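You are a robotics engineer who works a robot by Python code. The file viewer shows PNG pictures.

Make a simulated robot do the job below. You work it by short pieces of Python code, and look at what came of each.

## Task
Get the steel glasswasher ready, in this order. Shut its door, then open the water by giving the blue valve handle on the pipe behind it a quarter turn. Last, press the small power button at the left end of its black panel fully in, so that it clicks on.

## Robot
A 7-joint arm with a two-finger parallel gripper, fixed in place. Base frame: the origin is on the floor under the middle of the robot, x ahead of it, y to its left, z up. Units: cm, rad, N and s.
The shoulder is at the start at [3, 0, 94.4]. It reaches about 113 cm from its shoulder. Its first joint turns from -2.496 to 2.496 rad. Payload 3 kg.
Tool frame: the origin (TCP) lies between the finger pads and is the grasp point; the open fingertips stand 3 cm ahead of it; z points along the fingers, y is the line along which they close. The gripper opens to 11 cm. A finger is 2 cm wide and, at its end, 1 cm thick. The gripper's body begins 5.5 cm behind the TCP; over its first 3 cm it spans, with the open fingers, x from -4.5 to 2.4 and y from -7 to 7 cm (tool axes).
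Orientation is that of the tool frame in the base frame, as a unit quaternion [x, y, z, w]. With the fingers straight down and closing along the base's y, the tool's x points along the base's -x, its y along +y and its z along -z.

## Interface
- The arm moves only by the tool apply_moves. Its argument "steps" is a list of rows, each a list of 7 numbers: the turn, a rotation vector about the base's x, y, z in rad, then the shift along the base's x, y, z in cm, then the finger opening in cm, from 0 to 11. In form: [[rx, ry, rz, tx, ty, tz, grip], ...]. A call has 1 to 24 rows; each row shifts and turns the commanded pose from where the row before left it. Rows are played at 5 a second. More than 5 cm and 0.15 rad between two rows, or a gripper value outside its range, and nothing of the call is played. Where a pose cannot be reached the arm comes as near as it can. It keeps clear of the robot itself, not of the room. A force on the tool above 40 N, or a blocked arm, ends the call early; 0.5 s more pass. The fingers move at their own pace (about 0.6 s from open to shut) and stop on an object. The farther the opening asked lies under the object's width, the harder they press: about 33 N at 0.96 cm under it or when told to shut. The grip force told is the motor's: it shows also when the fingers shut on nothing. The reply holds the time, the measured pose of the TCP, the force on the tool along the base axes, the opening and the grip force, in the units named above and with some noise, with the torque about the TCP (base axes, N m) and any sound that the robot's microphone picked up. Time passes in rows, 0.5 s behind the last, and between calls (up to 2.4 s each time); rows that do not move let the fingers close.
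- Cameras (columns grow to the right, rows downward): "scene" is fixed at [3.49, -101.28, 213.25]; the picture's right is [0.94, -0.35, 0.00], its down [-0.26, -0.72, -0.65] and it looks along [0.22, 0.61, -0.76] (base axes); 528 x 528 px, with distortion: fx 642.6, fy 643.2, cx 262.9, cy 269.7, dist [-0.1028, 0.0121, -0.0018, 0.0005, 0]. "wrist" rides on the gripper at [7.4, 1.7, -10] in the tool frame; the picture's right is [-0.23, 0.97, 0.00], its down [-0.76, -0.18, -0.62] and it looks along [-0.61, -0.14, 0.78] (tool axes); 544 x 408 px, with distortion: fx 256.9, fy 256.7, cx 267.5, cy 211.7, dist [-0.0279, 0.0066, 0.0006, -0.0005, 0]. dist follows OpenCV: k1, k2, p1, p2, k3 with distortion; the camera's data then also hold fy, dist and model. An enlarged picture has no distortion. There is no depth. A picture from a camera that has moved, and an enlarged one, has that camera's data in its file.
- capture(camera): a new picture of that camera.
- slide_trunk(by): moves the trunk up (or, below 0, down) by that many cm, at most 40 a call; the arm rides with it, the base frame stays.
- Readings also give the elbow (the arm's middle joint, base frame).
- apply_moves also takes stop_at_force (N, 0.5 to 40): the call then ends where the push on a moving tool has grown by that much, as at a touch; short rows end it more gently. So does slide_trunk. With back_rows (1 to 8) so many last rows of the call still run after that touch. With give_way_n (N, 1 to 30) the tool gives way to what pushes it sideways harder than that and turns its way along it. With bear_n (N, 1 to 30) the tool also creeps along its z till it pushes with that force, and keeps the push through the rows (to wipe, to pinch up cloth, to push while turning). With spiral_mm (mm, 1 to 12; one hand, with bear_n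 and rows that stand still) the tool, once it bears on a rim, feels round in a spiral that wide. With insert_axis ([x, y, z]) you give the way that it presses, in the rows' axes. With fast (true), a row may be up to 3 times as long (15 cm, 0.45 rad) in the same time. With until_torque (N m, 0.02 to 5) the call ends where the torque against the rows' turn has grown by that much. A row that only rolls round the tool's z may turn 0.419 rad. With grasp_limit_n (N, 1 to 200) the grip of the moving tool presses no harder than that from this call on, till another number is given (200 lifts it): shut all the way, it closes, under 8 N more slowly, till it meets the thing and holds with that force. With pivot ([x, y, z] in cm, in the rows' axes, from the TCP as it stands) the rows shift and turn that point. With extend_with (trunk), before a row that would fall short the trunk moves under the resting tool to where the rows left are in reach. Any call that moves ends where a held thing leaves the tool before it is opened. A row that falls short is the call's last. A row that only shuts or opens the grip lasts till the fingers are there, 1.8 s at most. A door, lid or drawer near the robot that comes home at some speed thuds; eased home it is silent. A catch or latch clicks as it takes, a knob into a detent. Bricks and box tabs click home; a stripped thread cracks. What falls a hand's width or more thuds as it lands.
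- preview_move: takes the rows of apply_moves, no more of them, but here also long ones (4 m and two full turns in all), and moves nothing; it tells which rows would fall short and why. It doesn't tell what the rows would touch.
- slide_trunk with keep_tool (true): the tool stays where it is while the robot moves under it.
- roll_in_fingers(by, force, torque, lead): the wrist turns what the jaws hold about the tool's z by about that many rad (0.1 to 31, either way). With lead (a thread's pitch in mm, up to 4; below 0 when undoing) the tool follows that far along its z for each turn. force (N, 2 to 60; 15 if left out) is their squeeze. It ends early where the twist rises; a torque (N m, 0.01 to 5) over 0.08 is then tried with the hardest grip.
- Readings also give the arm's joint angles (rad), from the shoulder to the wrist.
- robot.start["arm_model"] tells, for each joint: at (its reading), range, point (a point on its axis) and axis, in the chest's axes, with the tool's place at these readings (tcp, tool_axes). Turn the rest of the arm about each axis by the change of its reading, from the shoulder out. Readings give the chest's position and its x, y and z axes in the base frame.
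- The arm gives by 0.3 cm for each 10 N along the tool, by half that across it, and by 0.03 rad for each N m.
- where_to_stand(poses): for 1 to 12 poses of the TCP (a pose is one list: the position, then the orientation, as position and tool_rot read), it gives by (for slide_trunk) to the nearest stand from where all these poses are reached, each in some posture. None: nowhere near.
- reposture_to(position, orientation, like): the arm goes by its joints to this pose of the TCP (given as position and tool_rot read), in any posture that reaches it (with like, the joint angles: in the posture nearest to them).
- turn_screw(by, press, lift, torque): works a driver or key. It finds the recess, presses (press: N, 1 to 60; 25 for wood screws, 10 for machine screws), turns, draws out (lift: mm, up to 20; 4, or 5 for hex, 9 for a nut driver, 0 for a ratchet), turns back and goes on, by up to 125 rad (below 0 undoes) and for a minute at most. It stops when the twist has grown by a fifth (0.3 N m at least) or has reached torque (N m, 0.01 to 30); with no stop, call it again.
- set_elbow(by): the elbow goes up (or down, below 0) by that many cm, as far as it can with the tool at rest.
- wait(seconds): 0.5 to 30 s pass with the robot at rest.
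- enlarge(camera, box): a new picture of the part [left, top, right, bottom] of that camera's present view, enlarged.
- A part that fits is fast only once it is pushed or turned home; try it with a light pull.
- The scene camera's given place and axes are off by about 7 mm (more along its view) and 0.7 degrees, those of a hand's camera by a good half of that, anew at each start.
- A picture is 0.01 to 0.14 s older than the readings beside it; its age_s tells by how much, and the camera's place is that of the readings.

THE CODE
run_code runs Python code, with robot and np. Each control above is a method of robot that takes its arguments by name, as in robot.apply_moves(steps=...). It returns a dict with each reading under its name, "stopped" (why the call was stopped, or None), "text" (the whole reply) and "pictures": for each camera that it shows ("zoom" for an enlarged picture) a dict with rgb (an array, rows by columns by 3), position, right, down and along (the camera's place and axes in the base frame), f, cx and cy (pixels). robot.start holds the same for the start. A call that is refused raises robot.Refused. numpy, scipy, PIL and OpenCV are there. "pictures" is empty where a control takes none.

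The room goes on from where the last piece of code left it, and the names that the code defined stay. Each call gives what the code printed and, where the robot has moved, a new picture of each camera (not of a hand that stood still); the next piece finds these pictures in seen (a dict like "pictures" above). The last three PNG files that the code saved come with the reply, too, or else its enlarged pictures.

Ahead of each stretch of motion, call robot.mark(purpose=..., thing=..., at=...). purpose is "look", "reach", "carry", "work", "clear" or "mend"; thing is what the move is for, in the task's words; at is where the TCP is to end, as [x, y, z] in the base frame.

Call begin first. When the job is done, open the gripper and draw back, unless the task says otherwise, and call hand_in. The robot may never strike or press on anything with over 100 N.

Request:
begin()

```text
The code runs in /workdir/runs/start0.
clock: 0.0
position: [39.53, -25.18, 105.14]
tool_rot: [0.0, 1.0, 0.0, -0.001]
wrist_force: [0.6, 0.3, 0.2]
wrist_torque: [0.0, 0.02, 0.04]
gripper_width: 10.98
finger_force: 0.1
joint angles: [0.408, 0.079, 0.272, 0.464, -0.602, 0.363, -0.243]
elbow: [20.81, -20.65, 143.29]
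trunk travel left (down, up): [-32.2, 16.8]
chest position: [0.05, -0.07, 102.71]
chest axes: [[1.0, 0.0002, -0.0004], [-0.0002, 1.0, 0.0], [0.0004, 0.0, 1.0]]
at 0 s; pictures: scene, wrist
```

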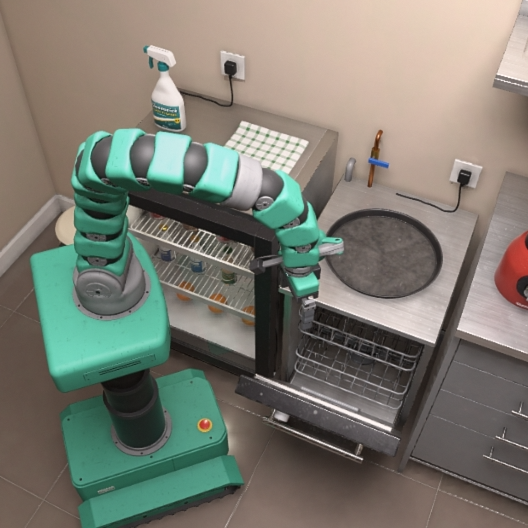

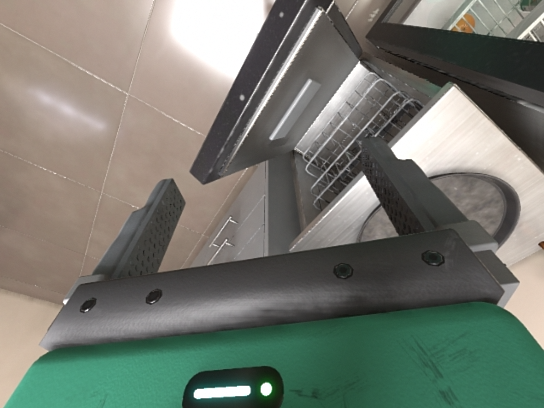

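```python
import pprint
s=robot.start
for k,v in s.items():
    if k!='pictures': print(k, v)
for c,p in s['pictures'].items():
    print(c,{k:v for k,v in p.items() if k!='rgb'})
from PIL import Image
z1=robot.enlarge(camera='scene',box=[220,290,440,510])
z2=robot.enlarge(camera='scene',box=[330,115,420,205])
z3=robot.enlarge(camera='scene',box=[270,160,490,380])
print({k:v for k,v in z1['pictures']['zoom'].items() if k!='rgb'}, z1['pictures']['zoom']['rgb'].shape)
```

```text
stopped None
text clock: 0.0
position: [39.53, -25.18, 105.14]
tool_rot: [0.0, 1.0, 0.0, -0.001]
wrist_force: [0.6, 0.3, 0.2]
wrist_torque: [0.0, 0.02, 0.04]
gripper_width: 10.98
finger_force: 0.1
joint angles: [0.408, 0.079, 0.272, 0.464, -0.602, 0.363, -0.243]
elbow: [20.81, -20.65, 143.29]
trunk travel left (down, up): [-32.2, 16.8]
chest position: [0.05, -0.07, 102.71]
chest axes: [[1.0, 0.0002, -0.0004], [-0.0002, 1.0, 0.0], [0.0004, 0.0, 1.0]]
clock 0.0
position [39.53, -25.18, 105.14]
tool_rot [0.0, 1.0, 0.0, -0.001]
wrist_force [0.6, 0.3, 0.2]
wrist_torque [0.0, 0.02, 0.04]
gripper_width 10.98
finger_force 0.1
joint angles [0.408, 0.079, 0.272, 0.464, -0.602, 0.363, -0.243]
elbow [20.81, -20.65, 143.29]
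trunk travel left (down, up) [-32.2, 16.8]
chest position [0.05, -0.07, 102.71]
chest axes [[1.0, 0.0002, -0.0004], [-0.0002, 1.0, 0.0], [0.0004, 0.0, 1.0]]
arm_model {'at': [0.40876, 0.07854, 0.27175, 0.46496, -0.60231, 0.3639, -0.24208], 'range': [[-2.46091, 2.46091], [-0.41888, 0.64577], [-0.62832, 0.62832], [-0.29671, 0.64577], [-2.86234, 2.86234], [-0.68068, 0.68068], [-3.00197, 3.00197]], 'point': [[2.97, 0.0, -8.35], [4.51, -0.67, 14.43], [6.76, -3.75, 28.17], [20.68, -20.6, 40.4], [26.89, -22.12, 37.08], [39.47, -25.23, 22.07], [39.47, -25.23, 16.07]], 'axis': [[0.0004, 0.0, -1.0], [1.1924, 2.7529, 0.0003], [1.7847, -0.773, -0.4663], [1.8032, 2.9499, 2.0116], [0.8617, -0.2125, -0.4608], [0.7184, 2.9127, 0.0002], [0.0004, 0.0, -1.0]], 'slides': [False, False, False, False, False, False, False], 'tcp': [39.48, -25.23, 2.57], 'tool_axes': [[-1.0, -0.0002, -0.0004], [-0.0002, 1.0, 0.0], [0.0004, 0.0, -1.0]]}
scene {'position': array([   3.49, -101.28,  213.25]), 'right': array([ 0.9382, -0.346 ,  0.    ]), 'down': array([-0.2644, -0.7169, -0.6451]), 'along': array([ 0.2232,  0.6052, -0.7641]), 'f': 642.6, 'cx': 262.9, 'cy': 269.7, 'fy': 643.2, 'dist': array([-0.1028,  0.0121, -0.0018,  0.0005,  0.    ]), 'model': 'radial', 'age_s': 0.099}
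wrist {'position': array([ 32.1 , -23.47, 115.05]), 'right': array([2.276e-01, 9.737e-01, 2.000e-04]), 'down': array([ 0.7615, -0.1781,  0.6233]), 'along': array([ 0.607 , -0.1417, -0.782 ]), 'f': 256.9, 'cx': 267.5, 'cy': 211.7, 'fy': 256.7, 'dist': array([-0.0279,  0.0066,  0.0006, -0.0005,  0.    ]), 'model': 'radial', 'age_s': 0.114}
{'position': array([   3.49, -101.28,  213.25]), 'right': array([ 0.9382, -0.346 ,  0.    ]), 'down': array([-0.2644, -0.7169, -0.6451]), 'along': array([ 0.2232,  0.6052, -0.7641]), 'f': 1502.0, 'cx': 103.0, 'cy': -47.5, 'age_s': 0.099} (528, 528, 3)
at 0 s; pictures: 002_zoom.png, 003_zoom.png, 004_zoom.png
```

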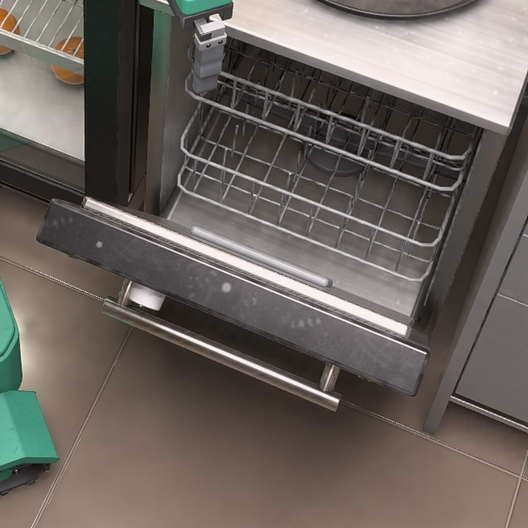

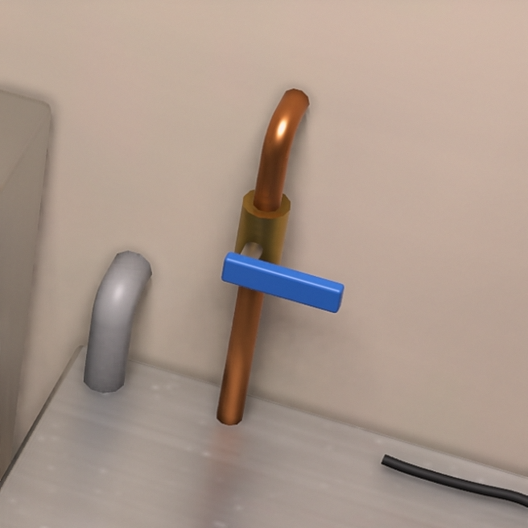

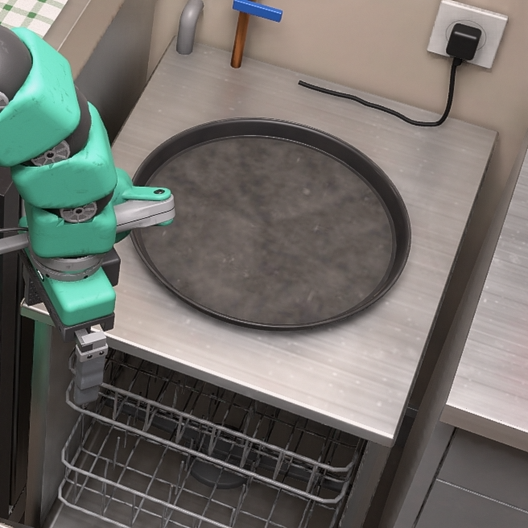

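```python
import cv2
def ray(p,u,v):
    if 'dist' in p and p.get('dist') is not None:
        K=np.array([[p['f'],0,p['cx']],[0,p.get('fy',p['f']),p['cy']],[0,0,1]])
        x,y=cv2.undistortPoints(np.array([[[u,v]]],float),K,np.array(p['dist'],float))[0,0]
    else:
        x=(u-p['cx'])/p['f'];y=(v-p['cy'])/p.get('fy',p['f'])
    d=np.array(p['right'])*x+np.array(p['down'])*y+np.array(p['along'])
    return np.array(p['position'],float),d/np.linalg.norm(d)
def tri(*obs):
    A=np.zeros((3,3));b=np.zeros(3);R=[]
    for p,u,v in obs:
        o,d=ray(p,u,v);M=np.eye(3)-np.outer(d,d);A+=M;b+=M@o;R.append((o,M))
    X=np.linalg.solve(A,b)
    return X.round(2),[round(float(np.linalg.norm(M@(X-o))),2) for o,M in R]
def onz(p,u,v,z):
    o,d=ray(p,u,v);return (o+d*(z-o[2])/d[2]).round(2)
def proj(p,X):
    X=np.array(X,float)-p['position']
    c=np.array([X@p['right'],X@p['down'],X@p['along']])
    if p.get('dist') is not None:
        K=np.array([[p['f'],0,p['cx']],[0,p.get('fy',p['f']),p['cy']],[0,0,1]])
        return cv2.projectPoints(c.reshape(1,3),np.zeros(3),np.zeros(3),K,np.array(p['dist'],float))[0].ravel().round(1)
    return np.array([p['f']*c[0]/c[2]+p['cx'],p['f']*c[1]/c[2]+p['cy']]).round(1)
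S0=s['pictures']['scene'];W0=s['pictures']['wrist']
Z1=z1['pictures']['zoom'];Z2=z2['pictures']['zoom'];Z3=z3['pictures']['zoom']
w1=robot.enlarge(camera='wrist',box=[170,0,410,200])['pictures']['zoom']
w2=robot.enlarge(camera='wrist',box=[270,50,544,280])['pictures']['zoom']
print(w1['rgb'].shape,w2['rgb'].shape)
Image.fromarray(S0['rgb']).resize((1056,1056),Image.LANCZOS).save('s0.png')
Image.fromarray(w1['rgb']).save('w1.png');Image.fromarray(w2['rgb']).save('w2.png')
```

```text
(410, 544, 3) (410, 544, 3)
at 0 s; pictures: s0.png, w1.png, w2.png
```

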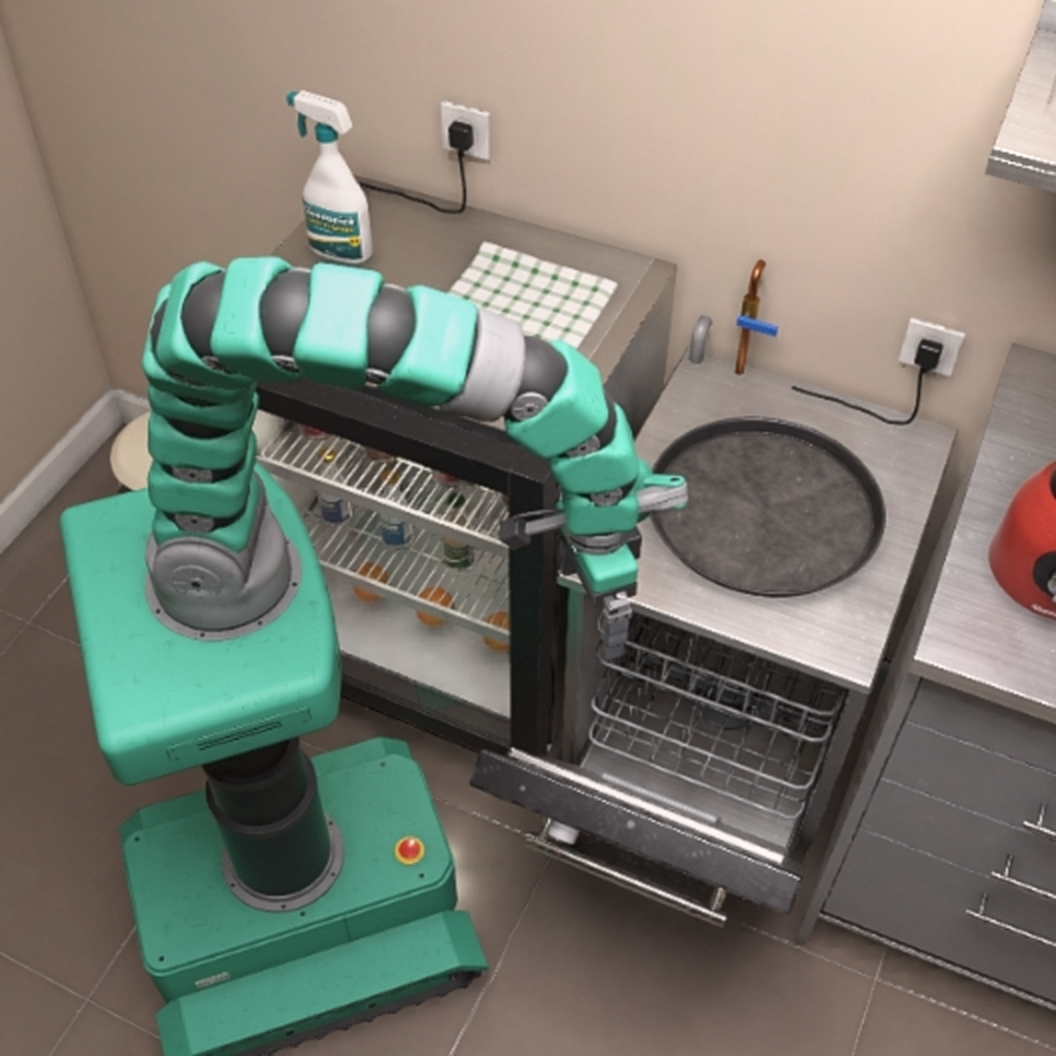

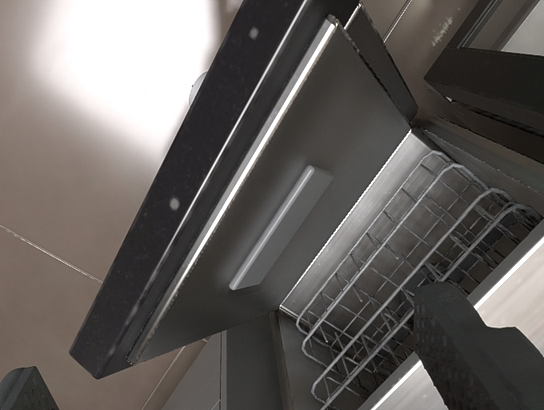

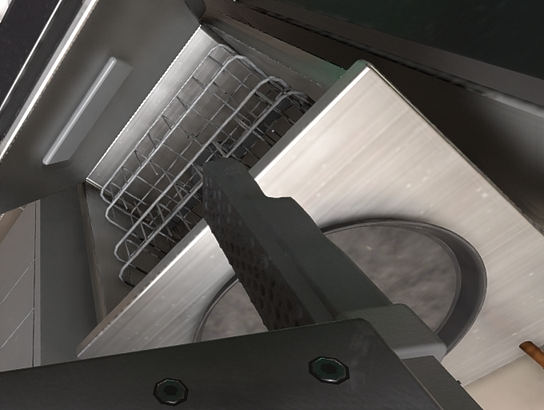

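```python
print('top FL',tri((Z3,22,301),(w2,368,66)))
print('top FR',tri((Z3,393,438),(w2,78,356)))
print('door R inner',tri((Z1,431,350),(w1,97,378)))
print('door R outer',tri((Z1,416,395),(w1,69,351)))
print('spot1',tri((Z1,226,287),(w1,174,203)))
print('spot2',tri((Z1,99,244),(w1,253,33)))
print('pipe foot',tri((Z3,236,66),(w2,522,345)))
print('disp R',tri((Z1,331,283),(w1,232,287)))
print('disp L',tri((Z1,194,229),(w1,310,168)))
a=robot.enlarge(camera='scene',box=[228,355,318,445])['pictures']['zoom']
b=robot.enlarge(camera='scene',box=[335,390,425,480])['pictures']['zoom']
c=robot.enlarge(camera='scene',box=[250,250,350,350])['pictures']['zoom']
```

```text
top FL (array([45.45, -0.64, 77.54]), [0.15, 0.15])
top FR (array([ 78.91, -28.81,  71.63]), [0.09, 0.09])
door R inner (array([ 61.35, -46.34,  62.12]), [0.03, 0.03])
door R outer (array([ 58.4 , -49.39,  59.4 ]), [0.04, 0.04])
spot1 (array([ 44.08, -31.5 ,  61.45]), [0.26, 0.26])
spot2 (array([ 32.87, -21.23,  60.6 ]), [0.32, 0.32])
pipe foot (array([88.52, 29.9 , 73.48]), [0.29, 0.29])
disp R (array([ 59.78, -29.  ,  47.44]), [0.03, 0.03])
disp L (array([ 47.02, -16.72,  48.2 ]), [0.27, 0.27])
at 0 s; pictures: 007_zoom.png, 008_zoom.png, 009_zoom.png
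```

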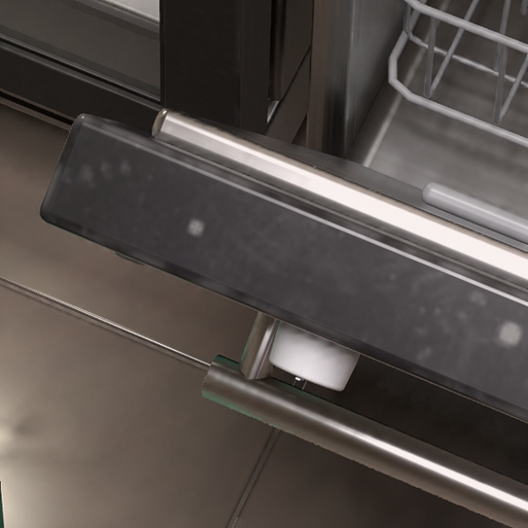

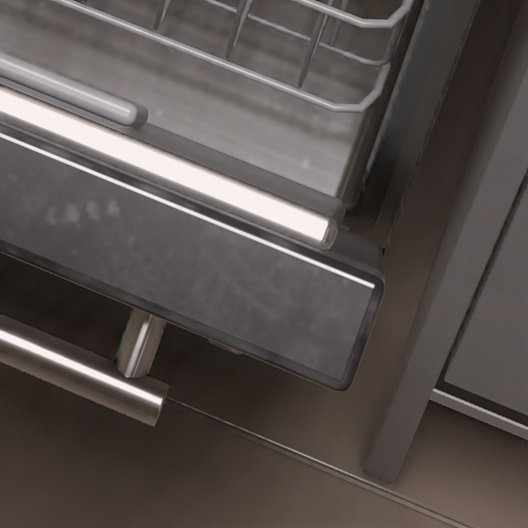

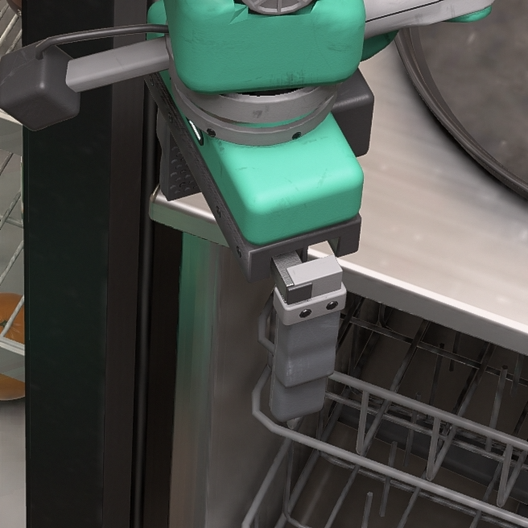

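```python
for z in (70,71,72,73,74,75):
    FL=onz(c,152,199,z);FR=onz(Z3,393,438,z);BR=onz(Z3,497,130,z);BL=onz(Z3,174,38,z)
    FLw=onz(w2,368,66,z);FRw=onz(w2,78,356,z)
    print(z,FL,FLw,FR,FRw,BR,BL,np.linalg.norm(FL-FR).round(1),np.linalg.norm(FLw-FRw).round(1),np.linalg.norm(BL-BR).round(1),np.linalg.norm(FR-BR).round(1),np.linalg.norm(FL-BL).round(1))
    ang=lambda v:np.degrees(np.arctan2(v[1],v[0])).round(1)
    print('   ',ang(FR-FL),ang(FRw-FLw),ang(BR-BL),ang(BR-FR),ang(BL-FL))
print(proj(c,W0['position']),proj(c,s['position']),proj(c,np.array(s['position'])+[0,-6,-3]))
d=robot.enlarge(camera='scene',box=[230,190,370,330])['pictures']['zoom']
```

```text
70 [47.28  4.26 70.  ] [48.31  4.06 70.  ] [ 79.69 -28.05  70.  ] [ 80.79 -28.97  70.  ] [117.7   10.18  70.  ] [85.   41.82 70.  ] 45.8 46.3 45.5 53.9 53.2
    -44.9 -45.5 -44.1 45.2 44.9
71 [46.97  3.53 71.  ] [47.95  3.45 71.  ] [ 79.16 -28.56  71.  ] [ 79.71 -28.85  71.  ] [116.9   9.4  71. ] [84.43 40.82 71.  ] 45.5 45.3 45.2 53.5 52.9
    -44.9 -45.5 -44.1 45.2 44.9
72 [46.66  2.79 72.  ] [47.59  2.84 72.  ] [ 78.63 -29.07  72.  ] [ 78.63 -28.72  72.  ] [116.11   8.63  72.  ] [83.87 39.82 72.  ] 45.1 44.3 44.9 53.2 52.5
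    -44.9 -45.5 -44.1 45.2 44.9
73 [46.36  2.05 73.  ] [47.23  2.23 73.  ] [ 78.1  -29.58  73.  ] [ 77.55 -28.6   73.  ] [115.31   7.85  73.  ] [83.3  38.82 73.  ] 44.8 43.2 44.5 52.8 52.1
    -44.9 -45.5 -44.1 45.2 44.9
74 [46.05  1.32 74.  ] [46.87  1.62 74.  ] [ 77.57 -30.09  74.  ] [ 76.46 -28.48  74.  ] [114.51   7.07  74.  ] [82.73 37.83 74.  ] 44.5 42.2 44.2 52.4 51.8
    -44.9 -45.5 -44.1 45.2 44.9
75 [45.75  0.58 75.  ] [46.51  1.   75.  ] [ 77.03 -30.61  75.  ] [ 75.38 -28.36  75.  ] [113.72   6.29  75.  ] [82.16 36.83 75.  ] 44.2 41.2 43.9 52.0 51.4
    -44.9 -45.5 -44.1 45.2 44.9
[ 65.7 103.8] [252.8 243.6] [306.5 400.7]
at 0 s; pictures: 010_zoom.png
```

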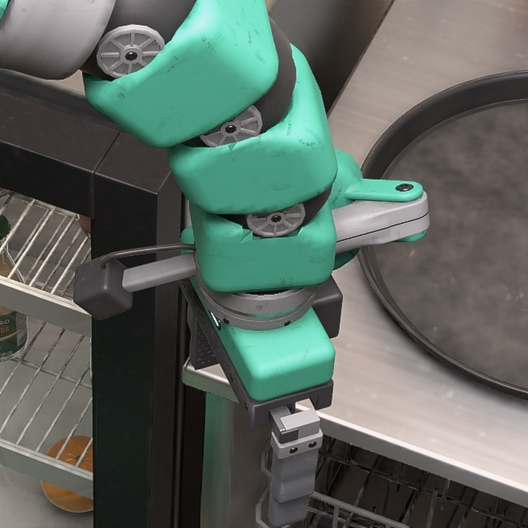

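```python
U=np.array([1,-1,0])/2**.5;N=np.array([1,1,0])/2**.5;UP=np.array([0,0,1.])
M=np.array([U,N,UP]).T
toW=lambda X:(M.T@np.array(X,float)).round(2)
toB=lambda w:M@np.array(w,float)
def onw(p,u,v,i,val):
    o,d=ray(p,u,v);o=M.T@o;d=M.T@d
    return (o+d*(val-o[i])/d[i]).round(2)
f=onw(Z2,230,417,2,71.7);print('foot',f)
print('valve top',onw(Z2,266,203,1,f[1]),'bend',onw(Z2,281,130,1,f[1]))
for bb in (3,4,5,6):
    B=f[1]-bb
    print(bb,'lever corners',[onw(Z2,*q,1,B) for q in [(225,259),(222,281),(342,290),(338,312)]])
print('stem',onw(Z2,252,251,0,f[0]))
print('wall',onw(Z2,296,100,0,f[0]))
print('door',toW([61.35,-46.34,62.12]),toW([58.4,-49.39,59.4]),toW([44.08,-31.5,61.45]))
print('door L',onw(a,80,115,2,62.1),onw(a,42,217,2,59.4))
print('door R',onw(b,384,282,0,76.2),onw(b,348,390,0,76.2))
print('door R w',onw(w1,97,378,0,76.2),onw(w1,69,351,0,76.2))
# door inner right edge in wrist
print('inner liner',onw(w1,135,363,0,74),onw(w1,277,310,0,74),onw(w1,412,128,0,33.2),onw(w1,335,20,0,33.2))
print('door left edge',onw(w1,416,112,0,31.2),onw(w1,360,5,0,31.2))
for z in (44,46,48,50,52,54):
    print(z,'handle',onw(a,210,375,2,z),onw(b,162,405,2,z),'knob',onw(a,308,372,2,z+5))
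print('floor tub', onw(b,383,250,0,76.2))
for z in (92,94,96): print('chest',[onw(S0,*q,2,z) for q in [(31,256),(55,378),(168,345),(160,290)]])
```

```text
foot [40.67 86.18 71.7 ]
valve top [40.64 86.18 86.94] bend [40.77 86.18 91.81]
3 lever corners [array([39.62, 83.18, 85.05]), array([39.65, 83.18, 83.55]), array([46.05, 83.18, 85.21]), array([46.07, 83.18, 83.71])]
4 lever corners [array([39.84, 82.18, 85.89]), array([39.87, 82.18, 84.4 ]), array([46.24, 82.18, 86.05]), array([46.25, 82.18, 84.56])]
5 lever corners [array([40.07, 81.18, 86.73]), array([40.1 , 81.18, 85.25]), array([46.42, 81.18, 86.89]), array([46.43, 81.18, 85.41])]
6 lever corners [array([40.3 , 80.18, 87.57]), array([40.33, 80.18, 86.1 ]), array([46.6 , 80.18, 87.73]), array([46.62, 80.18, 86.26])]
stem [40.67 84.59 84.89]
wall [40.67 89.05 91.7 ]
door [76.15 10.61 62.12] [76.22  6.37 59.4 ] [53.44  8.9  61.45]
door L [30.95 10.4  62.1 ] [30.97  6.16 59.4 ]
door R [76.2  11.92 59.27] [76.2   4.88 62.15]
door R w [76.2  10.6  62.01] [76.2   6.34 59.37]
inner liner [74.   14.12 58.49] [74.   40.67 13.07] [33.2  47.28 -5.74] [33.2  15.24 49.25]
door left edge [31.2  43.8   0.78] [31.2  16.34 50.82]
44 handle [38.2   9.26 44.  ] [68.46  9.24 44.  ] knob [43.5   9.07 49.  ]
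46 handle [38.62  8.33 46.  ] [68.53  8.32 46.  ] knob [43.87  8.12 51.  ]
48 handle [39.05  7.4  48.  ] [68.59  7.39 48.  ] knob [44.24  7.16 53.  ]
50 handle [39.47  6.48 50.  ] [68.66  6.47 50.  ] knob [44.61  6.21 55.  ]
52 handle [39.89  5.55 52.  ] [68.72  5.54 52.  ] knob [44.99  5.26 57.  ]
54 handle [40.32  4.62 54.  ] [68.79  4.61 54.  ] knob [45.36  4.31 59.  ]
floor tub [76.2  38.64 12.21]
chest [array([-24.38,   3.14,  92.  ]), array([  2.87, -23.47,  92.  ]), array([21.08, -5.34, 92.  ]), array([11.36,  7.59, 92.  ])]
chest [array([-22.76,   1.94,  94.  ]), array([  4.05, -24.22,  94.  ]), array([21.96, -6.39, 94.  ]), array([12.4 ,  6.32, 94.  ])]
chest [array([-21.13,   0.75,  96.  ]), array([  5.22, -24.98,  96.  ]), array([22.83, -7.45, 96.  ]), array([13.43,  5.05, 96.  ])]
at 0 s; pictures: none, as the robot has not moved
```

```python
from scipy.spatial.transform import Rotation as Rot, Slerp
am=s['arm_model']
def fk(q,chest=np.array([0.05,-0.07,102.71])):
    R=np.eye(3);t=np.zeros(3);pts=[];Rs=[]
    for i in range(7):
        p=np.array(am['point'][i]);ax=np.array(am['axis'][i])
        pts.append(R@p+t+chest)
        Ri=Rot.from_rotvec(ax*(q[i]-am['at'][i])).as_matrix()
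        t=R@(p-Ri@p)+t;R=R@Ri;Rs.append(R)
    return R@np.array(am['tcp'])+t+chest,R@np.array(am['tool_axes']).T,np.array(pts),Rs
def ori(pitch,roll,yaw=0):
    # tool z along +b, pitched down by pitch, yawed (ccw from above); roll: 0 camera below, 90 right, 180 above
    z=N;x=-UP;y=np.cross(z,x)
    R0=Rot.from_matrix(np.array([x,y,z]).T)
    return Rot.from_rotvec(UP*np.radians(yaw))*Rot.from_rotvec(-U*np.radians(pitch))*Rot.from_rotvec(-N*np.radians(roll))*R0
print(ori(20,90).as_matrix().T@M)
print('bracket',[onz(d,410,195,z) for z in (120,122,124)])
for z in (80,84,88): print('fridge',z,onw(S0,338,132,2,z),onw(S0,275,243,2,z))
print('fridge floor',onw(S0,230,370,2,0),onw(S0,180,352,2,0))
for z in (72,74,76): print('tray',[onw(Z3,*q,2,z) for q in [(245,119),(410,243),(300,329)]])
R0=Rot.from_quat(s['tool_rot']);P0=np.array(s['position'])
def rows_via(P,R,way,n=1):
    rows=[]
    for (p,r,g) in way:
        rv=(r*R.inv()).as_rotvec();rows.append([*rv,*(p-P),g]);P=p;R=r
    return [[float(x) for x in r] for r in rows]
for pitch in (0,15,30):
  for roll in (0,90):
    way=[(toB([54,-12,80]),ori((90+pitch)/2,(roll+45)/2),6),(toB([54,-8,50]),ori(pitch,roll),6),(toB([54,7,49]),ori(pitch,roll),6),(toB([54,29,60]),ori(pitch,roll),6)]
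    print(pitch,roll,robot.preview_move(steps=rows_via(P0,R0,way))['text'])
```

```text
[[ 1.00000000e+00 -1.00875766e-16  0.00000000e+00]
 [-3.59148738e-17 -3.42020143e-01 -9.39692621e-01]
 [ 9.07944441e-17  9.39692621e-01 -3.42020143e-01]]
bracket [array([ 47.31, -25.83, 120.  ]), array([ 46.37, -27.45, 122.  ]), array([ 45.43, -29.06, 124.  ])]
fridge 80 [24.59 97.96 80.  ] [25.96 43.34 80.  ]
fridge 84 [26.07 92.94 84.  ] [27.4  39.97 84.  ]
fridge 88 [27.56 87.92 88.  ] [28.85 36.59 88.  ]
fridge floor [ 8.34 43.17  0.  ] [-13.18  42.22   0.  ]
tray [array([45.22, 76.28, 72.  ]), array([70.6 , 64.04, 72.  ]), array([62.25, 45.45, 72.  ])]
tray [array([45.63, 74.22, 74.  ]), array([70.65, 62.15, 74.  ]), array([62.42, 43.83, 74.  ])]
tray [array([46.04, 72.16, 76.  ]), array([70.7 , 60.26, 76.  ]), array([62.59, 42.21, 76.  ])]
0 0 would fall short: row 2, 3, 4 (row 2: joint 2 at its end (1 is at the shoulder); short by 13.2 cm and 0.367 rad; the last pose is in reach with the trunk moved by -5.0 cm; with extend_with the robot looks for a place from which the rows are in reach)
0 90 would fall short: row 1, 2, 3, 4 (row 1: joint 3, 7 at its end (1 is at the shoulder); short by 6.7 cm and 0.401 rad; the last pose is in reach with the trunk moved by -5.0 cm; with extend_with the robot looks for a place from which the rows are in reach)
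15 0 would fall short: row 2, 3, 4 (row 2: joint 2 at its end (1 is at the shoulder); short by 9.4 cm and 0.227 rad; another posture of the arm reaches the last pose; with extend_with the robot looks for a place from which the rows are in reach)
15 90 would fall short: row 1, 2, 3, 4 (row 1: joint 3, 7 at its end (1 is at the shoulder); short by 5.5 cm and 0.332 rad; another posture of the arm reaches the last pose; with extend_with the robot looks for a place from which the rows are in reach)
30 0 would fall short: row 2, 3, 4 (row 2: joint 2 at its end (1 is at the shoulder); short by 5.1 cm and 0.105 rad; another posture of the arm reaches the last pose; with extend_with the robot looks for a place from which the rows are in reach)
30 90 would fall short: row 1, 2, 3, 4 (row 1: joint 3, 7 at its end (1 is at the shoulder); short by 4.1 cm and 0.227 rad; another posture of the arm reaches the last pose; with extend_with the robot looks for a place from which the rows are in reach)
at 0 s; pictures: scene, wrist
```

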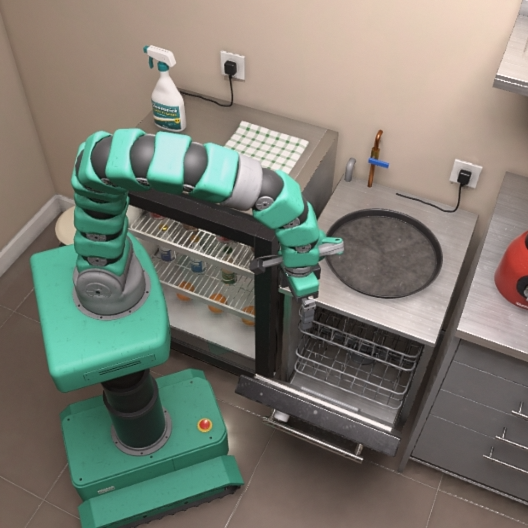

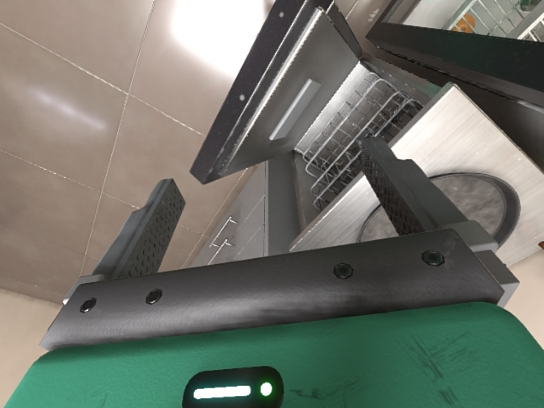

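```python
from scipy.optimize import least_squares
rng=np.array(am['range']);sc=np.linalg.norm(np.array(am['axis']),axis=1)
q0=np.array(s['joint angles'])
def ik(P,R,qs,dz=0,wreg=0.02):
    ch=np.array([0.05,-0.07,102.71+dz]);Rm=R.as_matrix()
    def fn(q):
        p,r,_,_=fk(q,ch)
        mid=(q-rng.mean(1))/(rng[:,1]-rng[:,0])*2
        return np.r_[(p-P),30*Rot.from_matrix(r@Rm.T).as_rotvec(),wreg*(q-qs)*sc*5,0.1*mid**4]
    r=least_squares(fn,np.clip(qs,rng[:,0]+1e-4,rng[:,1]-1e-4),bounds=(rng[:,0],rng[:,1]))
    return r.x,np.linalg.norm(r.fun[:6])
def follow(q,P,R,way,dz,n=6,pr=True):
    for p,r in way:
        sl=Slerp([0,1],Rot.concatenate([R,r]));em=0
        for t in np.linspace(0,1,n+1)[1:]:
            q,e=ik(P+(p-P)*t,sl(t),q,dz);em=max(em,e)
        P,R=p,r
        pts=fk(q,np.array([0.05,-0.07,102.71+dz]))[2]
        if pr: print('  ',toW(p),'q',q.round(2),'err',round(em,2),'elb',toW(pts[3]).round(),'wr',toW(pts[5]).round())
    return q
np.set_printoptions(suppress=True,linewidth=200)
for dz in (-15,-25):
  for roll in (-90,0):
    print(dz,roll)
    way=[(toB([54,-10,70]),ori(50,(roll-45)/2)),(toB([54,-5,50]),ori(10,roll)),(toB([54,7,49]),ori(10,roll)),(toB([54,29,60]),ori(10,roll)),
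         (toB([52,22,70]),ori(10,roll)),(toB([48,30,90]),ori(15,-90)),(toB([41,81,85.5]),ori(10,-90))]
    follow(q0,P0+[0,0,dz],R0,way,dz)
def pose(w,r): return [*map(float,toB(w)),*map(float,r.as_quat())]
for pit in (0,15,30):
  for rl in (-180,-90,0,90):
    print(pit,rl,robot.where_to_stand(poses=[pose([41,81,85.5],ori(pit,rl))])['text'])
```

```text
-15 -90
   [ 54. -10.  70.] q [ 0.89  0.35  0.35  0.24  0.21  0.5  -1.11] err 0.0 elb [ 35. -16. 103.] wr [ 54. -23.  85.]
   [54. -5. 50.] q [ 1.13  0.61  0.13  0.08  1.1   0.6  -0.76] err 9.39 elb [ 27. -14.  78.] wr [ 46. -21.  61.]
   [54.  7. 49.] q [ 0.91  0.63  0.14  0.09  1.24  0.56 -0.76] err 8.93 elb [29. -9. 77.] wr [ 48. -11.  58.]
   [54. 29. 60.] q [ 0.5   0.59  0.15  0.11  1.48  0.5  -0.62] err 5.7 elb [33.  3. 80.] wr [54. 10. 64.]
   [52. 22. 70.] q [ 0.74  0.42  0.14  0.34  1.25  0.49 -1.06] err 0.0 elb [40. -4. 96.] wr [52.  3. 73.]
   [48. 30. 90.] q [ 0.63  0.23  0.19  0.49  1.23  0.38 -1.04] err 0.0 elb [ 38.  -1. 116.] wr [48. 11. 95.]
   [41.  81.  85.5] q [-0.34  0.44  0.15  0.1   1.37  0.21  0.  ] err 7.1 elb [25. 32. 95.] wr [36. 56. 90.]
-15 0
   [ 54. -10.  70.] q [ 0.89  0.35  0.35  0.23  0.21  0.5  -1.9 ] err 0.0 elb [ 35. -16. 103.] wr [ 54. -23.  85.]
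   [54. -5. 50.] q [ 1.13  0.61  0.13  0.08  1.1   0.6  -2.33] err 9.4 elb [ 27. -14.  78.] wr [ 46. -21.  61.]
   [54.  7. 49.] q [ 0.91  0.63  0.14  0.09  1.24  0.56 -2.33] err 8.94 elb [29. -9. 77.] wr [ 48. -11.  58.]
   [54. 29. 60.] q [ 0.5   0.59  0.15  0.11  1.48  0.5  -2.19] err 5.7 elb [33.  3. 80.] wr [54. 10. 64.]
   [52. 22. 70.] q [ 0.73  0.42  0.16  0.34  1.23  0.49 -2.63] err 0.0 elb [40. -4. 96.] wr [52.  3. 73.]
   [48. 30. 90.] q [ 0.64  0.23  0.15  0.49  1.28  0.39 -1.05] err 0.0 elb [ 38.  -1. 117.] wr [48. 11. 95.]
   [41.  81.  85.5] q [-0.34  0.44  0.15  0.1   1.37  0.21  0.  ] err 7.1 elb [25. 32. 95.] wr [36. 56. 90.]
-25 -90
   [ 54. -10.  70.] q [ 0.91  0.26  0.37  0.27  0.07  0.51 -1.  ] err 0.0 elb [ 33. -17. 101.] wr [ 54. -23.  85.]
   [54. -5. 50.] q [ 1.13  0.57  0.14  0.08  1.12  0.65 -0.66] err 4.27 elb [ 29. -15.  71.] wr [ 50. -23.  56.]
   [54.  7. 49.] q [ 0.92  0.59  0.14  0.09  1.24  0.6  -0.65] err 3.74 elb [31. -9. 70.] wr [ 52. -12.  54.]
   [54. 29. 60.] q [ 0.7   0.44  0.04  0.31  1.47  0.47 -0.96] err 0.32 elb [40.  2. 85.] wr [54. 10. 63.]
   [52. 22. 70.] q [ 0.82  0.34  0.09  0.41  1.28  0.47 -1.06] err 0.0 elb [40. -4. 96.] wr [52.  3. 73.]
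   [48. 30. 90.] q [ 0.65  0.16  0.14  0.49  1.24  0.39 -0.81] err 0.0 elb [ 34.  -1. 114.] wr [48. 11. 95.]
   [41.  81.  85.5] q [-0.34  0.39  0.14  0.08  1.1   0.23  0.32] err 5.89 elb [25. 33. 90.] wr [37. 57. 89.]
-25 0
   [ 54. -10.  70.] q [ 0.9   0.26  0.38  0.27  0.06  0.51 -1.78] err 0.0 elb [ 33. -17. 101.] wr [ 54. -23.  85.]
   [54. -5. 50.] q [ 1.13  0.57  0.14  0.08  1.12  0.65 -2.23] err 4.28 elb [ 29. -15.  71.] wr [ 50. -23.  56.]
   [54.  7. 49.] q [ 0.92  0.59  0.14  0.09  1.24  0.6  -2.23] err 3.75 elb [31. -9. 70.] wr [ 52. -12.  54.]
   [54. 29. 60.] q [ 0.83  0.44 -0.08  0.3   1.58  0.47 -2.51] err 0.32 elb [40.  2. 84.] wr [54. 10. 63.]
   [52. 22. 70.] q [ 0.94  0.33 -0.09  0.41  1.54  0.5  -2.65] err 0.0 elb [40. -2. 97.] wr [52.  3. 73.]
   [48. 30. 90.] q [ 0.7   0.15  0.02  0.5   1.43  0.43 -0.85] err 0.0 elb [ 33.   2. 115.] wr [48. 11. 95.]
   [41.  81.  85.5] q [-0.34  0.39  0.14  0.08  1.1   0.23  0.32] err 5.89 elb [25. 33. 90.] wr [37. 57. 89.]
0 -180 by: 0.0
0 -90 by: 0.0
0 0 by: 0.0
0 90 by: 0.0
15 -180 by: 0.0
15 -90 by: 0.0
15 0 by: 0.0
15 90 by: 0.0
30 -180 by: 0.0
30 -90 by: 0.0
30 0 by: 0.0
30 90 by: 0.0
at 0 s; pictures: scene, wrist
```

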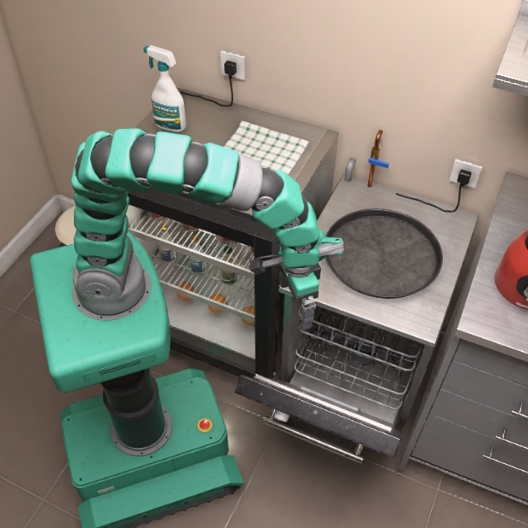

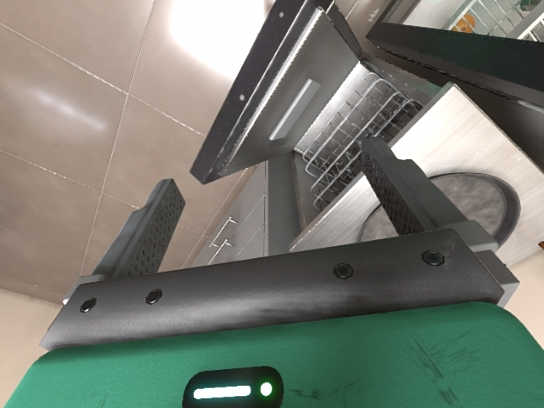

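```python
def rz(a): c,s_=np.cos(a),np.sin(a);return np.array([[c,-s_,0],[s_,c,0],[0,0,1]])
def ry(a): c,s_=np.cos(a),np.sin(a);return np.array([[c,0,s_],[0,1,0],[-s_,0,c]])
def rx(a): c,s_=np.cos(a),np.sin(a);return np.array([[1,0,0],[0,c,-s_],[0,s_,c]])
TOFF=np.eye(3)
def fk(q,chest=np.array([0.05,-0.07,102.71])):
    p=np.array([2.97,0,-8.35])+chest;pts=[p];R=rz(-q[0]);p=p+R[:,2]*8.49;pts.append(p);Rs=[]
    for r in [ry(q[1])]*3+[rx(q[2])]*2+[ry(q[3])]*4:
        R=R@r;p=p+R[:,2]*7.2;pts.append(p)
    R=R@rz(q[4]);p=p+R[:,2]*6.3;pts.append(p)
    for L in (7.2,7.2,6):
        R=R@ry(q[5]);p=p+R[:,2]*L;pts.append(p)
    R6=R;R=R@rz(q[6]);p=p+R[:,2]*13.5
    return p,R@TOFF,np.array(pts),R6
p,R,pts,_=fk(am['at'],np.zeros(3));print(p.round(2),R.round(3),pts.round(2))
TOFF=(R.T@np.array(am['tool_axes']).T).round(0);print(TOFF)
def follow(q,P,R,way,dz,n=6,pr=True):
    for p,r in way:
        sl=Slerp([0,1],Rot.concatenate([R,r]));em=0
        for t in np.linspace(0,1,n+1)[1:]:
            q,e=ik(P+(p-P)*t,sl(t),q,dz);em=max(em,e)
        P,R=p,r
        _,_,pts,R6=fk(q,np.array([0.05,-0.07,102.71+dz]))
        if pr: print('  ',toW(p),'q',q.round(2),'err',round(em,2),'elb',toW(pts[9]).round(),'wr',toW(pts[12]).round(),'brk',toW(pts[14]-10*R6[:,0]).round())
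    return q
print(fk(q0)[3][:,0])
for dz in (-15,-25):
  for roll in (-90,0):
    print(dz,roll)
    way=[(toB([54,-10,70]),ori(50,(roll-45)/2)),(toB([54,-5,50]),ori(10,roll)),(toB([54,7,49]),ori(10,roll)),(toB([54,29,60]),ori(10,roll)),
         (toB([52,22,70]),ori(10,roll)),(toB([48,30,90]),ori(15,-90)),(toB([41,81,85.5]),ori(0,-90)),(toB([41,81,85.5]),ori(0,0)),(toB([41,26,88]),ori(0,0)),(toB([35,26,66]),ori(10,0))]
    follow(q0,P0+[0,0,dz],R0,way,dz)
```

```text
[ 39.48 -25.24   2.57] [[-1. -0.  0.]
 [-0.  1.  0.]
 [-0.  0. -1.]] [[  2.97   0.    -8.35]
 [  2.97   0.     0.14]
 [  3.49  -0.22   7.32]
 [  4.52  -0.67  14.43]
 [  6.06  -1.34  21.43]
 [  6.78  -3.76  28.17]
 [  6.62  -7.75  34.17]
 [  9.36 -12.56  38.77]
 [ 14.41 -17.17  41.  ]
 [ 20.71 -20.61  40.4 ]
 [ 26.91 -22.14  37.08]
 [ 32.34 -23.48  34.18]
 [ 36.99 -24.63  28.8 ]
 [ 39.48 -25.24  22.07]
 [ 39.48 -25.24  16.07]]
[[ 1.  0. -0.]
 [-0.  1. -0.]
 [ 0.  0.  1.]]
[-0.97052145  0.24097132 -0.00457579]
-15 -90
   [ 54. -10.  70.] q [ 0.89  0.33  0.4   0.32  0.12  0.41 -1.17] err 0.0 elb [ 39. -22. 107.] wr [ 52. -25.  91.] brk [ 61. -24.  76.]
   [54. -5. 50.] q [ 1.33  0.65  0.05  0.14  0.97  0.6  -1.06] err 0.23 elb [ 42. -26.  75.] wr [ 52. -29.  58.] brk [ 59. -20.  44.]
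   [54.  7. 49.] q [ 1.23  0.62 -0.01  0.21  1.11  0.53 -1.19] err 0.0 elb [ 45. -18.  75.] wr [ 53. -18.  57.] brk [58. -8. 42.]
   [54. 29. 60.] q [ 0.87  0.5  -0.05  0.36  1.56  0.47 -1.37] err 0.0 elb [50.  1. 87.] wr [53.  4. 68.] brk [56. 14. 53.]
   [52. 22. 70.] q [ 0.95  0.4   0.    0.43  1.37  0.48 -1.37] err 0.0 elb [48. -6. 97.] wr [51. -3. 78.] brk [54.  7. 63.]
   [48. 30. 90.] q [ 0.73  0.21  0.08  0.52  1.35  0.41 -1.1 ] err 0.0 elb [ 39.   0. 117.] wr [47.  5. 99.] brk [53. 15. 85.]
   [41.  81.  85.5] q [-0.34  0.42  0.17  0.27  2.16  0.32 -1.  ] err 0.0 elb [ 31.  41. 101.] wr [40. 55. 87.] brk [46. 68. 77.]
   [41.  81.  85.5] q [-0.66  0.44  0.4   0.21  1.91  0.32 -2.41] err 0.0 elb [29. 41. 99.] wr [39. 55. 87.] brk [48. 68. 78.]
   [41. 26. 88.] q [ 0.8   0.25  0.47  0.58  0.78  0.33 -2.83] err 0.01 elb [ 36. -13. 105.] wr [40. -0. 90.] brk [44. 12. 78.]
   [35. 26. 66.] q [ 0.64  0.4   0.63  0.54  0.47  0.27 -3.  ] err 1.99 elb [ 36. -13.  90.] wr [36. -0. 74.] brk [37. 10. 60.]
-15 0
   [ 54. -10.  70.] q [ 0.88  0.33  0.41  0.31  0.11  0.41 -1.95] err 0.0 elb [ 39. -22. 107.] wr [ 52. -25.  91.] brk [ 61. -24.  76.]
   [54. -5. 50.] q [ 1.33  0.65  0.05  0.14  0.97  0.6  -2.63] err 0.23 elb [ 42. -26.  75.] wr [ 52. -29.  58.] brk [ 59. -20.  44.]
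   [54.  7. 49.] q [ 1.32  0.63 -0.07  0.21  1.11  0.51 -2.74] err 0.0 elb [ 45. -19.  75.] wr [ 53. -18.  57.] brk [58. -8. 42.]
   [54. 29. 60.] q [ 1.31  0.51 -0.4   0.32  1.8   0.45 -2.83] err 0.0 elb [47. -1. 86.] wr [53.  4. 67.] brk [57. 14. 53.]
   [52. 22. 70.] q [ 1.3   0.39 -0.41  0.41  1.83  0.54 -2.87] err 0.0 elb [46. -2. 97.] wr [51. -3. 78.] brk [55.  7. 63.]
   [48. 30. 90.] q [ 0.81  0.2  -0.08  0.52  1.56  0.47 -1.11] err 0.0 elb [ 38.   4. 118.] wr [ 47.   6. 100.] brk [52. 15. 85.]
   [41.  81.  85.5] q [-0.25  0.42  0.09  0.27  2.23  0.33 -1.02] err 0.0 elb [ 32.  41. 101.] wr [40. 55. 87.] brk [46. 68. 77.]
   [41.  81.  85.5] q [-0.61  0.43  0.36  0.22  1.94  0.32 -2.45] err 0.0 elb [30. 41. 99.] wr [40. 55. 87.] brk [47. 68. 78.]
   [41. 26. 88.] q [ 0.8   0.25  0.47  0.58  0.78  0.33 -2.83] err 0.01 elb [ 36. -13. 105.] wr [40. -0. 90.] brk [44. 12. 78.]
   [35. 26. 66.] q [ 0.64  0.4   0.63  0.54  0.47  0.27 -3.  ] err 1.99 elb [ 36. -13.  90.] wr [36. -0. 74.] brk [37. 10. 60.]
-25 -90
   [ 54. -10.  70.] q [ 0.89  0.27  0.39  0.31  0.04  0.45 -1.02] err 0.0 elb [ 36. -21. 104.] wr [ 51. -25.  91.] brk [ 62. -23.  77.]
   [54. -5. 50.] q [ 1.22  0.55  0.13  0.22  0.89  0.6  -1.11] err 0.0 elb [ 43. -26.  75.] wr [ 52. -29.  58.] brk [ 58. -20.  44.]
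   [54.  7. 49.] q [ 1.22  0.52 -0.    0.3   1.11  0.52 -1.24] err 0.0 elb [ 46. -18.  76.] wr [ 53. -18.  57.] brk [57. -8. 42.]
   [54. 29. 60.] q [ 0.79  0.41  0.03  0.42  1.47  0.47 -1.32] err 0.0 elb [49.  1. 87.] wr [53.  4. 68.] brk [56. 14. 53.]
   [52. 22. 70.] q [ 0.88  0.32  0.11  0.46  1.22  0.46 -1.23] err 0.0 elb [45. -7. 96.] wr [51. -3. 77.] brk [55.  7. 63.]
   [48. 30. 90.] q [ 0.69  0.14  0.14  0.5   1.2   0.4  -0.81] err 0.0 elb [ 34.  -1. 114.] wr [46.  5. 99.] brk [55. 15. 87.]
   [41.  81.  85.5] q [-0.35  0.36  0.18  0.27  2.04  0.29 -0.87] err 0.0 elb [31. 40. 98.] wr [40. 55. 87.] brk [47. 68. 78.]
   [41.  81.  85.5] q [-0.61  0.37  0.37  0.23  1.77  0.28 -2.32] err 0.0 elb [29. 39. 96.] wr [40. 55. 87.] brk [48. 68. 79.]
   [41. 26. 88.] q [ 0.82  0.16  0.4   0.59  0.89  0.35 -2.64] err 0.0 elb [ 32. -12. 105.] wr [40. -0. 90.] brk [46. 12. 79.]
   [35. 26. 66.] q [ 0.85  0.34  0.57  0.63  0.53  0.2  -3.  ] err 0.0 elb [ 33. -16.  85.] wr [35.  0. 72.] brk [36. 11. 59.]
-25 0
   [ 54. -10.  70.] q [ 0.88  0.27  0.4   0.31  0.02  0.46 -1.8 ] err 0.0 elb [ 36. -21. 104.] wr [ 51. -25.  91.] brk [ 62. -23.  77.]
   [54. -5. 50.] q [ 1.2   0.55  0.15  0.22  0.88  0.6  -2.69] err 0.0 elb [ 43. -26.  75.] wr [ 52. -29.  58.] brk [ 58. -20.  44.]
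   [54.  7. 49.] q [ 1.34  0.53 -0.1   0.3   1.17  0.51 -2.79] err 0.0 elb [ 46. -19.  76.] wr [ 53. -18.  57.] brk [57. -8. 42.]
   [54. 29. 60.] q [ 1.09  0.4  -0.31  0.41  1.85  0.51 -2.84] err 0.0 elb [47.  3. 87.] wr [53.  4. 68.] brk [57. 14. 53.]
   [52. 22. 70.] q [ 1.11  0.31 -0.23  0.46  1.64  0.55 -2.81] err 0.0 elb [44. -2. 97.] wr [51. -3. 78.] brk [55.  7. 63.]
   [48. 30. 90.] q [ 0.79  0.14 -0.01  0.51  1.42  0.46 -0.85] err 0.0 elb [ 33.   3. 115.] wr [46.  6. 99.] brk [55. 15. 86.]
   [41.  81.  85.5] q [-0.24  0.36  0.09  0.28  2.15  0.29 -0.89] err 0.0 elb [31. 40. 98.] wr [40. 55. 87.] brk [47. 68. 78.]
   [41.  81.  85.5] q [-0.53  0.37  0.31  0.24  1.86  0.28 -2.37] err 0.0 elb [30. 39. 97.] wr [40. 55. 87.] brk [48. 68. 78.]
   [41. 26. 88.] q [ 0.82  0.16  0.4   0.59  0.9   0.35 -2.65] err 0.0 elb [ 32. -12. 105.] wr [40. -0. 90.] brk [46. 12. 79.]
   [35. 26. 66.] q [ 0.85  0.34  0.57  0.63  0.53  0.2  -3.  ] err 0.0 elb [ 33. -16.  85.] wr [35.  0. 72.] brk [36. 11. 59.]
at 0 s; pictures: none, as the robot has not moved
```

```python
from scipy.special import comb
st=dict(s)
def upd(r,pr=True):
    global st
    st=r
    if pr:
        print(r['text']);print('W pos',toW(r['position']),'F',toW(r['wrist_force']),'T',toW(r['wrist_torque']),'z',toW(Rot.from_quat(r['tool_rot']).as_matrix()[:,2]),'stopped',r['stopped'])
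    return r
cur=lambda:(np.array(st['position'],float),Rot.from_quat(st['tool_rot']))
def bez(C,t):
    n=len(C)-1;t=np.atleast_1d(t)[:,None]
    return sum(comb(n,i)*t**i*(1-t)**(n-i)*np.array(C[i]) for i in range(n+1))
def path(P,R,ctrlW,R1,n,ramp=0.25):
    C=[P]+[toB(w) for w in ctrlW]
    tt=np.linspace(0,1,400);X=bez(C,tt);L=np.r_[0,np.cumsum(np.linalg.norm(np.diff(X,axis=0),axis=1))]
    u=(np.arange(n)+.5)/n;v=np.minimum(1,np.minimum(u,1-u)/ramp);sN=np.cumsum(v)/v.sum()
    sl=Slerp([0,1],Rot.concatenate([R,R1]))
    return [(bez(C,np.interp(x*L[-1],L,tt))[0],sl(min(x,1))) for x in sN]
def mkrows(P,R,ps,g):
    g=np.broadcast_to(g,len(ps))
    rows=rows_via(P,R,[(p,r,gg) for (p,r),gg in zip(ps,g)])
    A=np.array(rows);print('rows',len(A),'max',np.linalg.norm(A[:,:3],axis=1).max().round(3),np.linalg.norm(A[:,3:6],axis=1).max().round(2))
    return rows
HP=np.array([[x,y,z] for x in(-1,1) for y in(-6.5,0,6.5) for z in (3,)]+[[x,y,z] for x in(-4.5,2.4) for y in(-7,7) for z in(-5.5,-12)]+[[10,2,-9],[10,2,-13]])
P=P0+[0,0,-20]
ps=path(P,R0,[[52,-4,80],[55,-13,56],[55,-4,51]],ori(8,-90),17)
q=q0
for p,r in ps:
    H=(M.T@(r.apply(HP)+p).T).T
    dd=min(np.hypot(H[:,1]-bb,H[:,2]-zz).min() for bb,zz in[(6.3,59.4),(10.6,62.1),(6.5,49)])
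    q,e=ik(p,r,q,-20)
    print(toW(p),round(dd,1),q.round(2),round(e,2))
rows=mkrows(P,R0,ps,5)
print('stool',onz(S0,70,225,0),onz(S0,70,225,40))
```

```text
[45.91  9.8  85.01] 19.9 [ 0.42  0.08  0.28  0.46 -0.6   0.36 -0.25] 0.0
[46.36  8.77 84.57] 19.5 [ 0.45  0.09  0.29  0.46 -0.58  0.36 -0.29] 0.0
[47.09  7.1  83.71] 18.8 [ 0.51  0.1   0.32  0.45 -0.56  0.36 -0.36] 0.0
[48.04  4.9  82.25] 17.9 [ 0.57  0.11  0.35  0.44 -0.51  0.37 -0.45] 0.0
[49.1   2.43 80.14] 16.7 [ 0.64  0.14  0.38  0.42 -0.43  0.38 -0.58] 0.0
[50.06  0.19 77.74] 15.7 [ 0.69  0.18  0.4   0.39 -0.32  0.39 -0.71] 0.0
[50.93 -1.81 75.11] 14.6 [ 0.75  0.22  0.4   0.37 -0.19  0.41 -0.83] 0.0
[51.72 -3.57 72.29] 13.1 [ 0.79  0.26  0.39  0.34 -0.04  0.43 -0.95] 0.0
[52.44 -5.06 69.3 ] 12.0 [ 0.84  0.31  0.38  0.32  0.11  0.47 -1.05] 0.0
[53.09 -6.28 66.18] 11.2 [ 0.9   0.37  0.35  0.29  0.27  0.5  -1.12] 0.0
[53.67 -7.15 62.93] 10.6 [ 0.96  0.42  0.3   0.26  0.43  0.54 -1.16] 0.0
[54.19 -7.59 59.58] 9.6 [ 1.06  0.47  0.24  0.24  0.59  0.57 -1.16] 0.0
[54.61 -7.39 56.2 ] 8.9 [ 1.17  0.52  0.16  0.21  0.74  0.59 -1.14] 0.0
[54.87 -6.49 53.56] 8.2 [ 1.27  0.56  0.09  0.19  0.86  0.6  -1.1 ] 0.0
[54.97 -5.29 51.96] 7.6 [ 1.34  0.58  0.04  0.18  0.94  0.6  -1.07] 0.0
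[55.   -4.35 51.21] 7.0 [ 1.38  0.59  0.    0.18  0.98  0.6  -1.05] 0.0
[55. -4. 51.] 6.9 [ 1.41  0.6  -0.02  0.18  0.99  0.59 -1.04] 0.0
rows 17 max 0.125 3.42
stool [ -9.2  124.24  -0.  ] [-6.82 81.94 40.  ]
at 0 s; pictures: none, as the robot has not moved
```

```python
robot.mark(purpose='reach',thing='glasswasher door',at=[float(x) for x in toB([55,-4,51])])
upd(robot.slide_trunk(by=-22))
P,R=cur()
ps=path(P,R,[[52,-5,80],[55,-13,56],[55,-4,51]],ori(8,-90),17)
rows=mkrows(P,R,ps,np.linspace(10.5,4.5,17))
pv=robot.preview_move(steps=rows);print(pv['text'])
if 'would fall short' not in pv['text']:
    upd(robot.apply_moves(steps=rows))
```

```text
clock: 3.1
position: [39.55, -25.21, 83.13]
tool_rot: [0.0, 1.0, 0.0, -0.001]
wrist_force: [0.9, 0.3, 0.0]
wrist_torque: [-0.04, 0.02, -0.05]
gripper_width: 10.98
finger_force: 0.0
joint angles: [0.405, 0.079, 0.274, 0.464, -0.606, 0.365, -0.239]
elbow: [20.52, -20.78, 121.05]
trunk travel left (down, up): [-10.2, 38.8]
chest position: [0.06, -0.08, 80.68]
chest axes: [[1.0, 0.0002, -0.0004], [-0.0002, 1.0, 0.0], [0.0004, 0.0, 1.0]]
W pos [45.79 10.14 83.13] F [0.42 0.85 0.  ] T [-0.04 -0.01 -0.05] z [-0. -0. -1.] stopped None
rows 17 max 0.125 3.34
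every row is in reach
clock: 7.5
position: [36.06, -41.81, 50.95]
tool_rot: [0.291, 0.696, 0.606, 0.254]
wrist_force: [0.0, 0.6, 0.6]
wrist_torque: [0.01, 0.01, 0.0]
gripper_width: 4.54
finger_force: 0.0
joint angles: [1.192, 0.574, 0.136, 0.197, 0.948, 0.618, -1.093]
elbow: [13.59, -48.28, 75.45]
joints allow a turn about the tool's z of: [4.014, -1.92]
trunk travel left (down, up): [-10.2, 38.8]
chest position: [0.09, 0.07, 80.56]
chest axes: [[1.0, 0.0001, -0.0003], [-0.0001, 1.0, 0.0001], [0.0003, -0.0001, 1.0]]
W pos [55.06 -4.07 50.95] F [-0.42  0.42  0.6 ] T [0.   0.01 0.  ] z [ 0.01  0.99 -0.14] stopped None
at 8 s; pictures: scene, wrist
```

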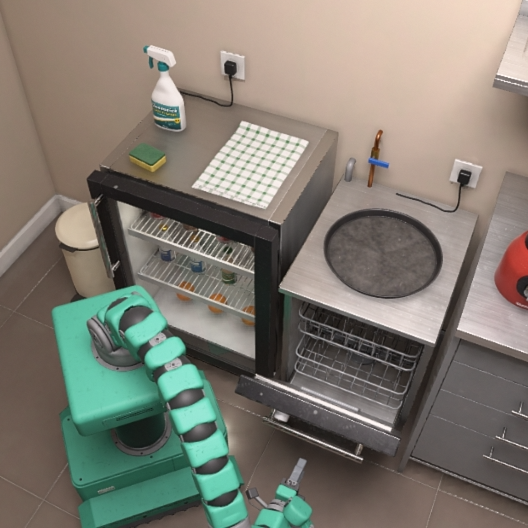

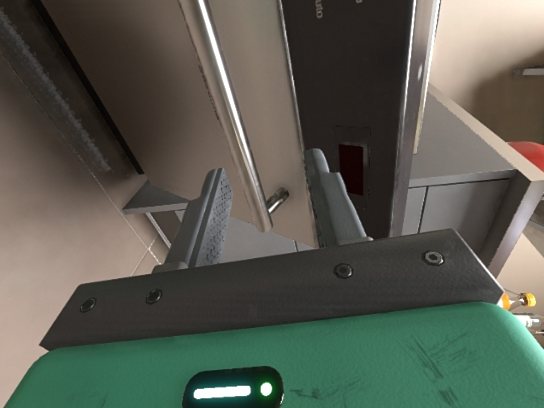

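```python
W1=seen['wrist'];S1=seen['scene']
e1=robot.enlarge(camera='wrist',box=[220,120,400,255])['pictures']['zoom']
e2=robot.enlarge(camera='wrist',box=[40,100,220,235])['pictures']['zoom']
def sv(p,name,g=0.6,k=1):
    im=(255*(p['rgb']/255.)**g).astype('uint8');im=Image.fromarray(im)
    im.resize((int(im.width*k),int(im.height*k)),Image.LANCZOS).save(name)
sv(W1,'W1.png',0.6,2);sv(e1,'e1.png');sv(e2,'e2.png')
```

```text
at 8 s; pictures: W1.png, e1.png, e2.png
```

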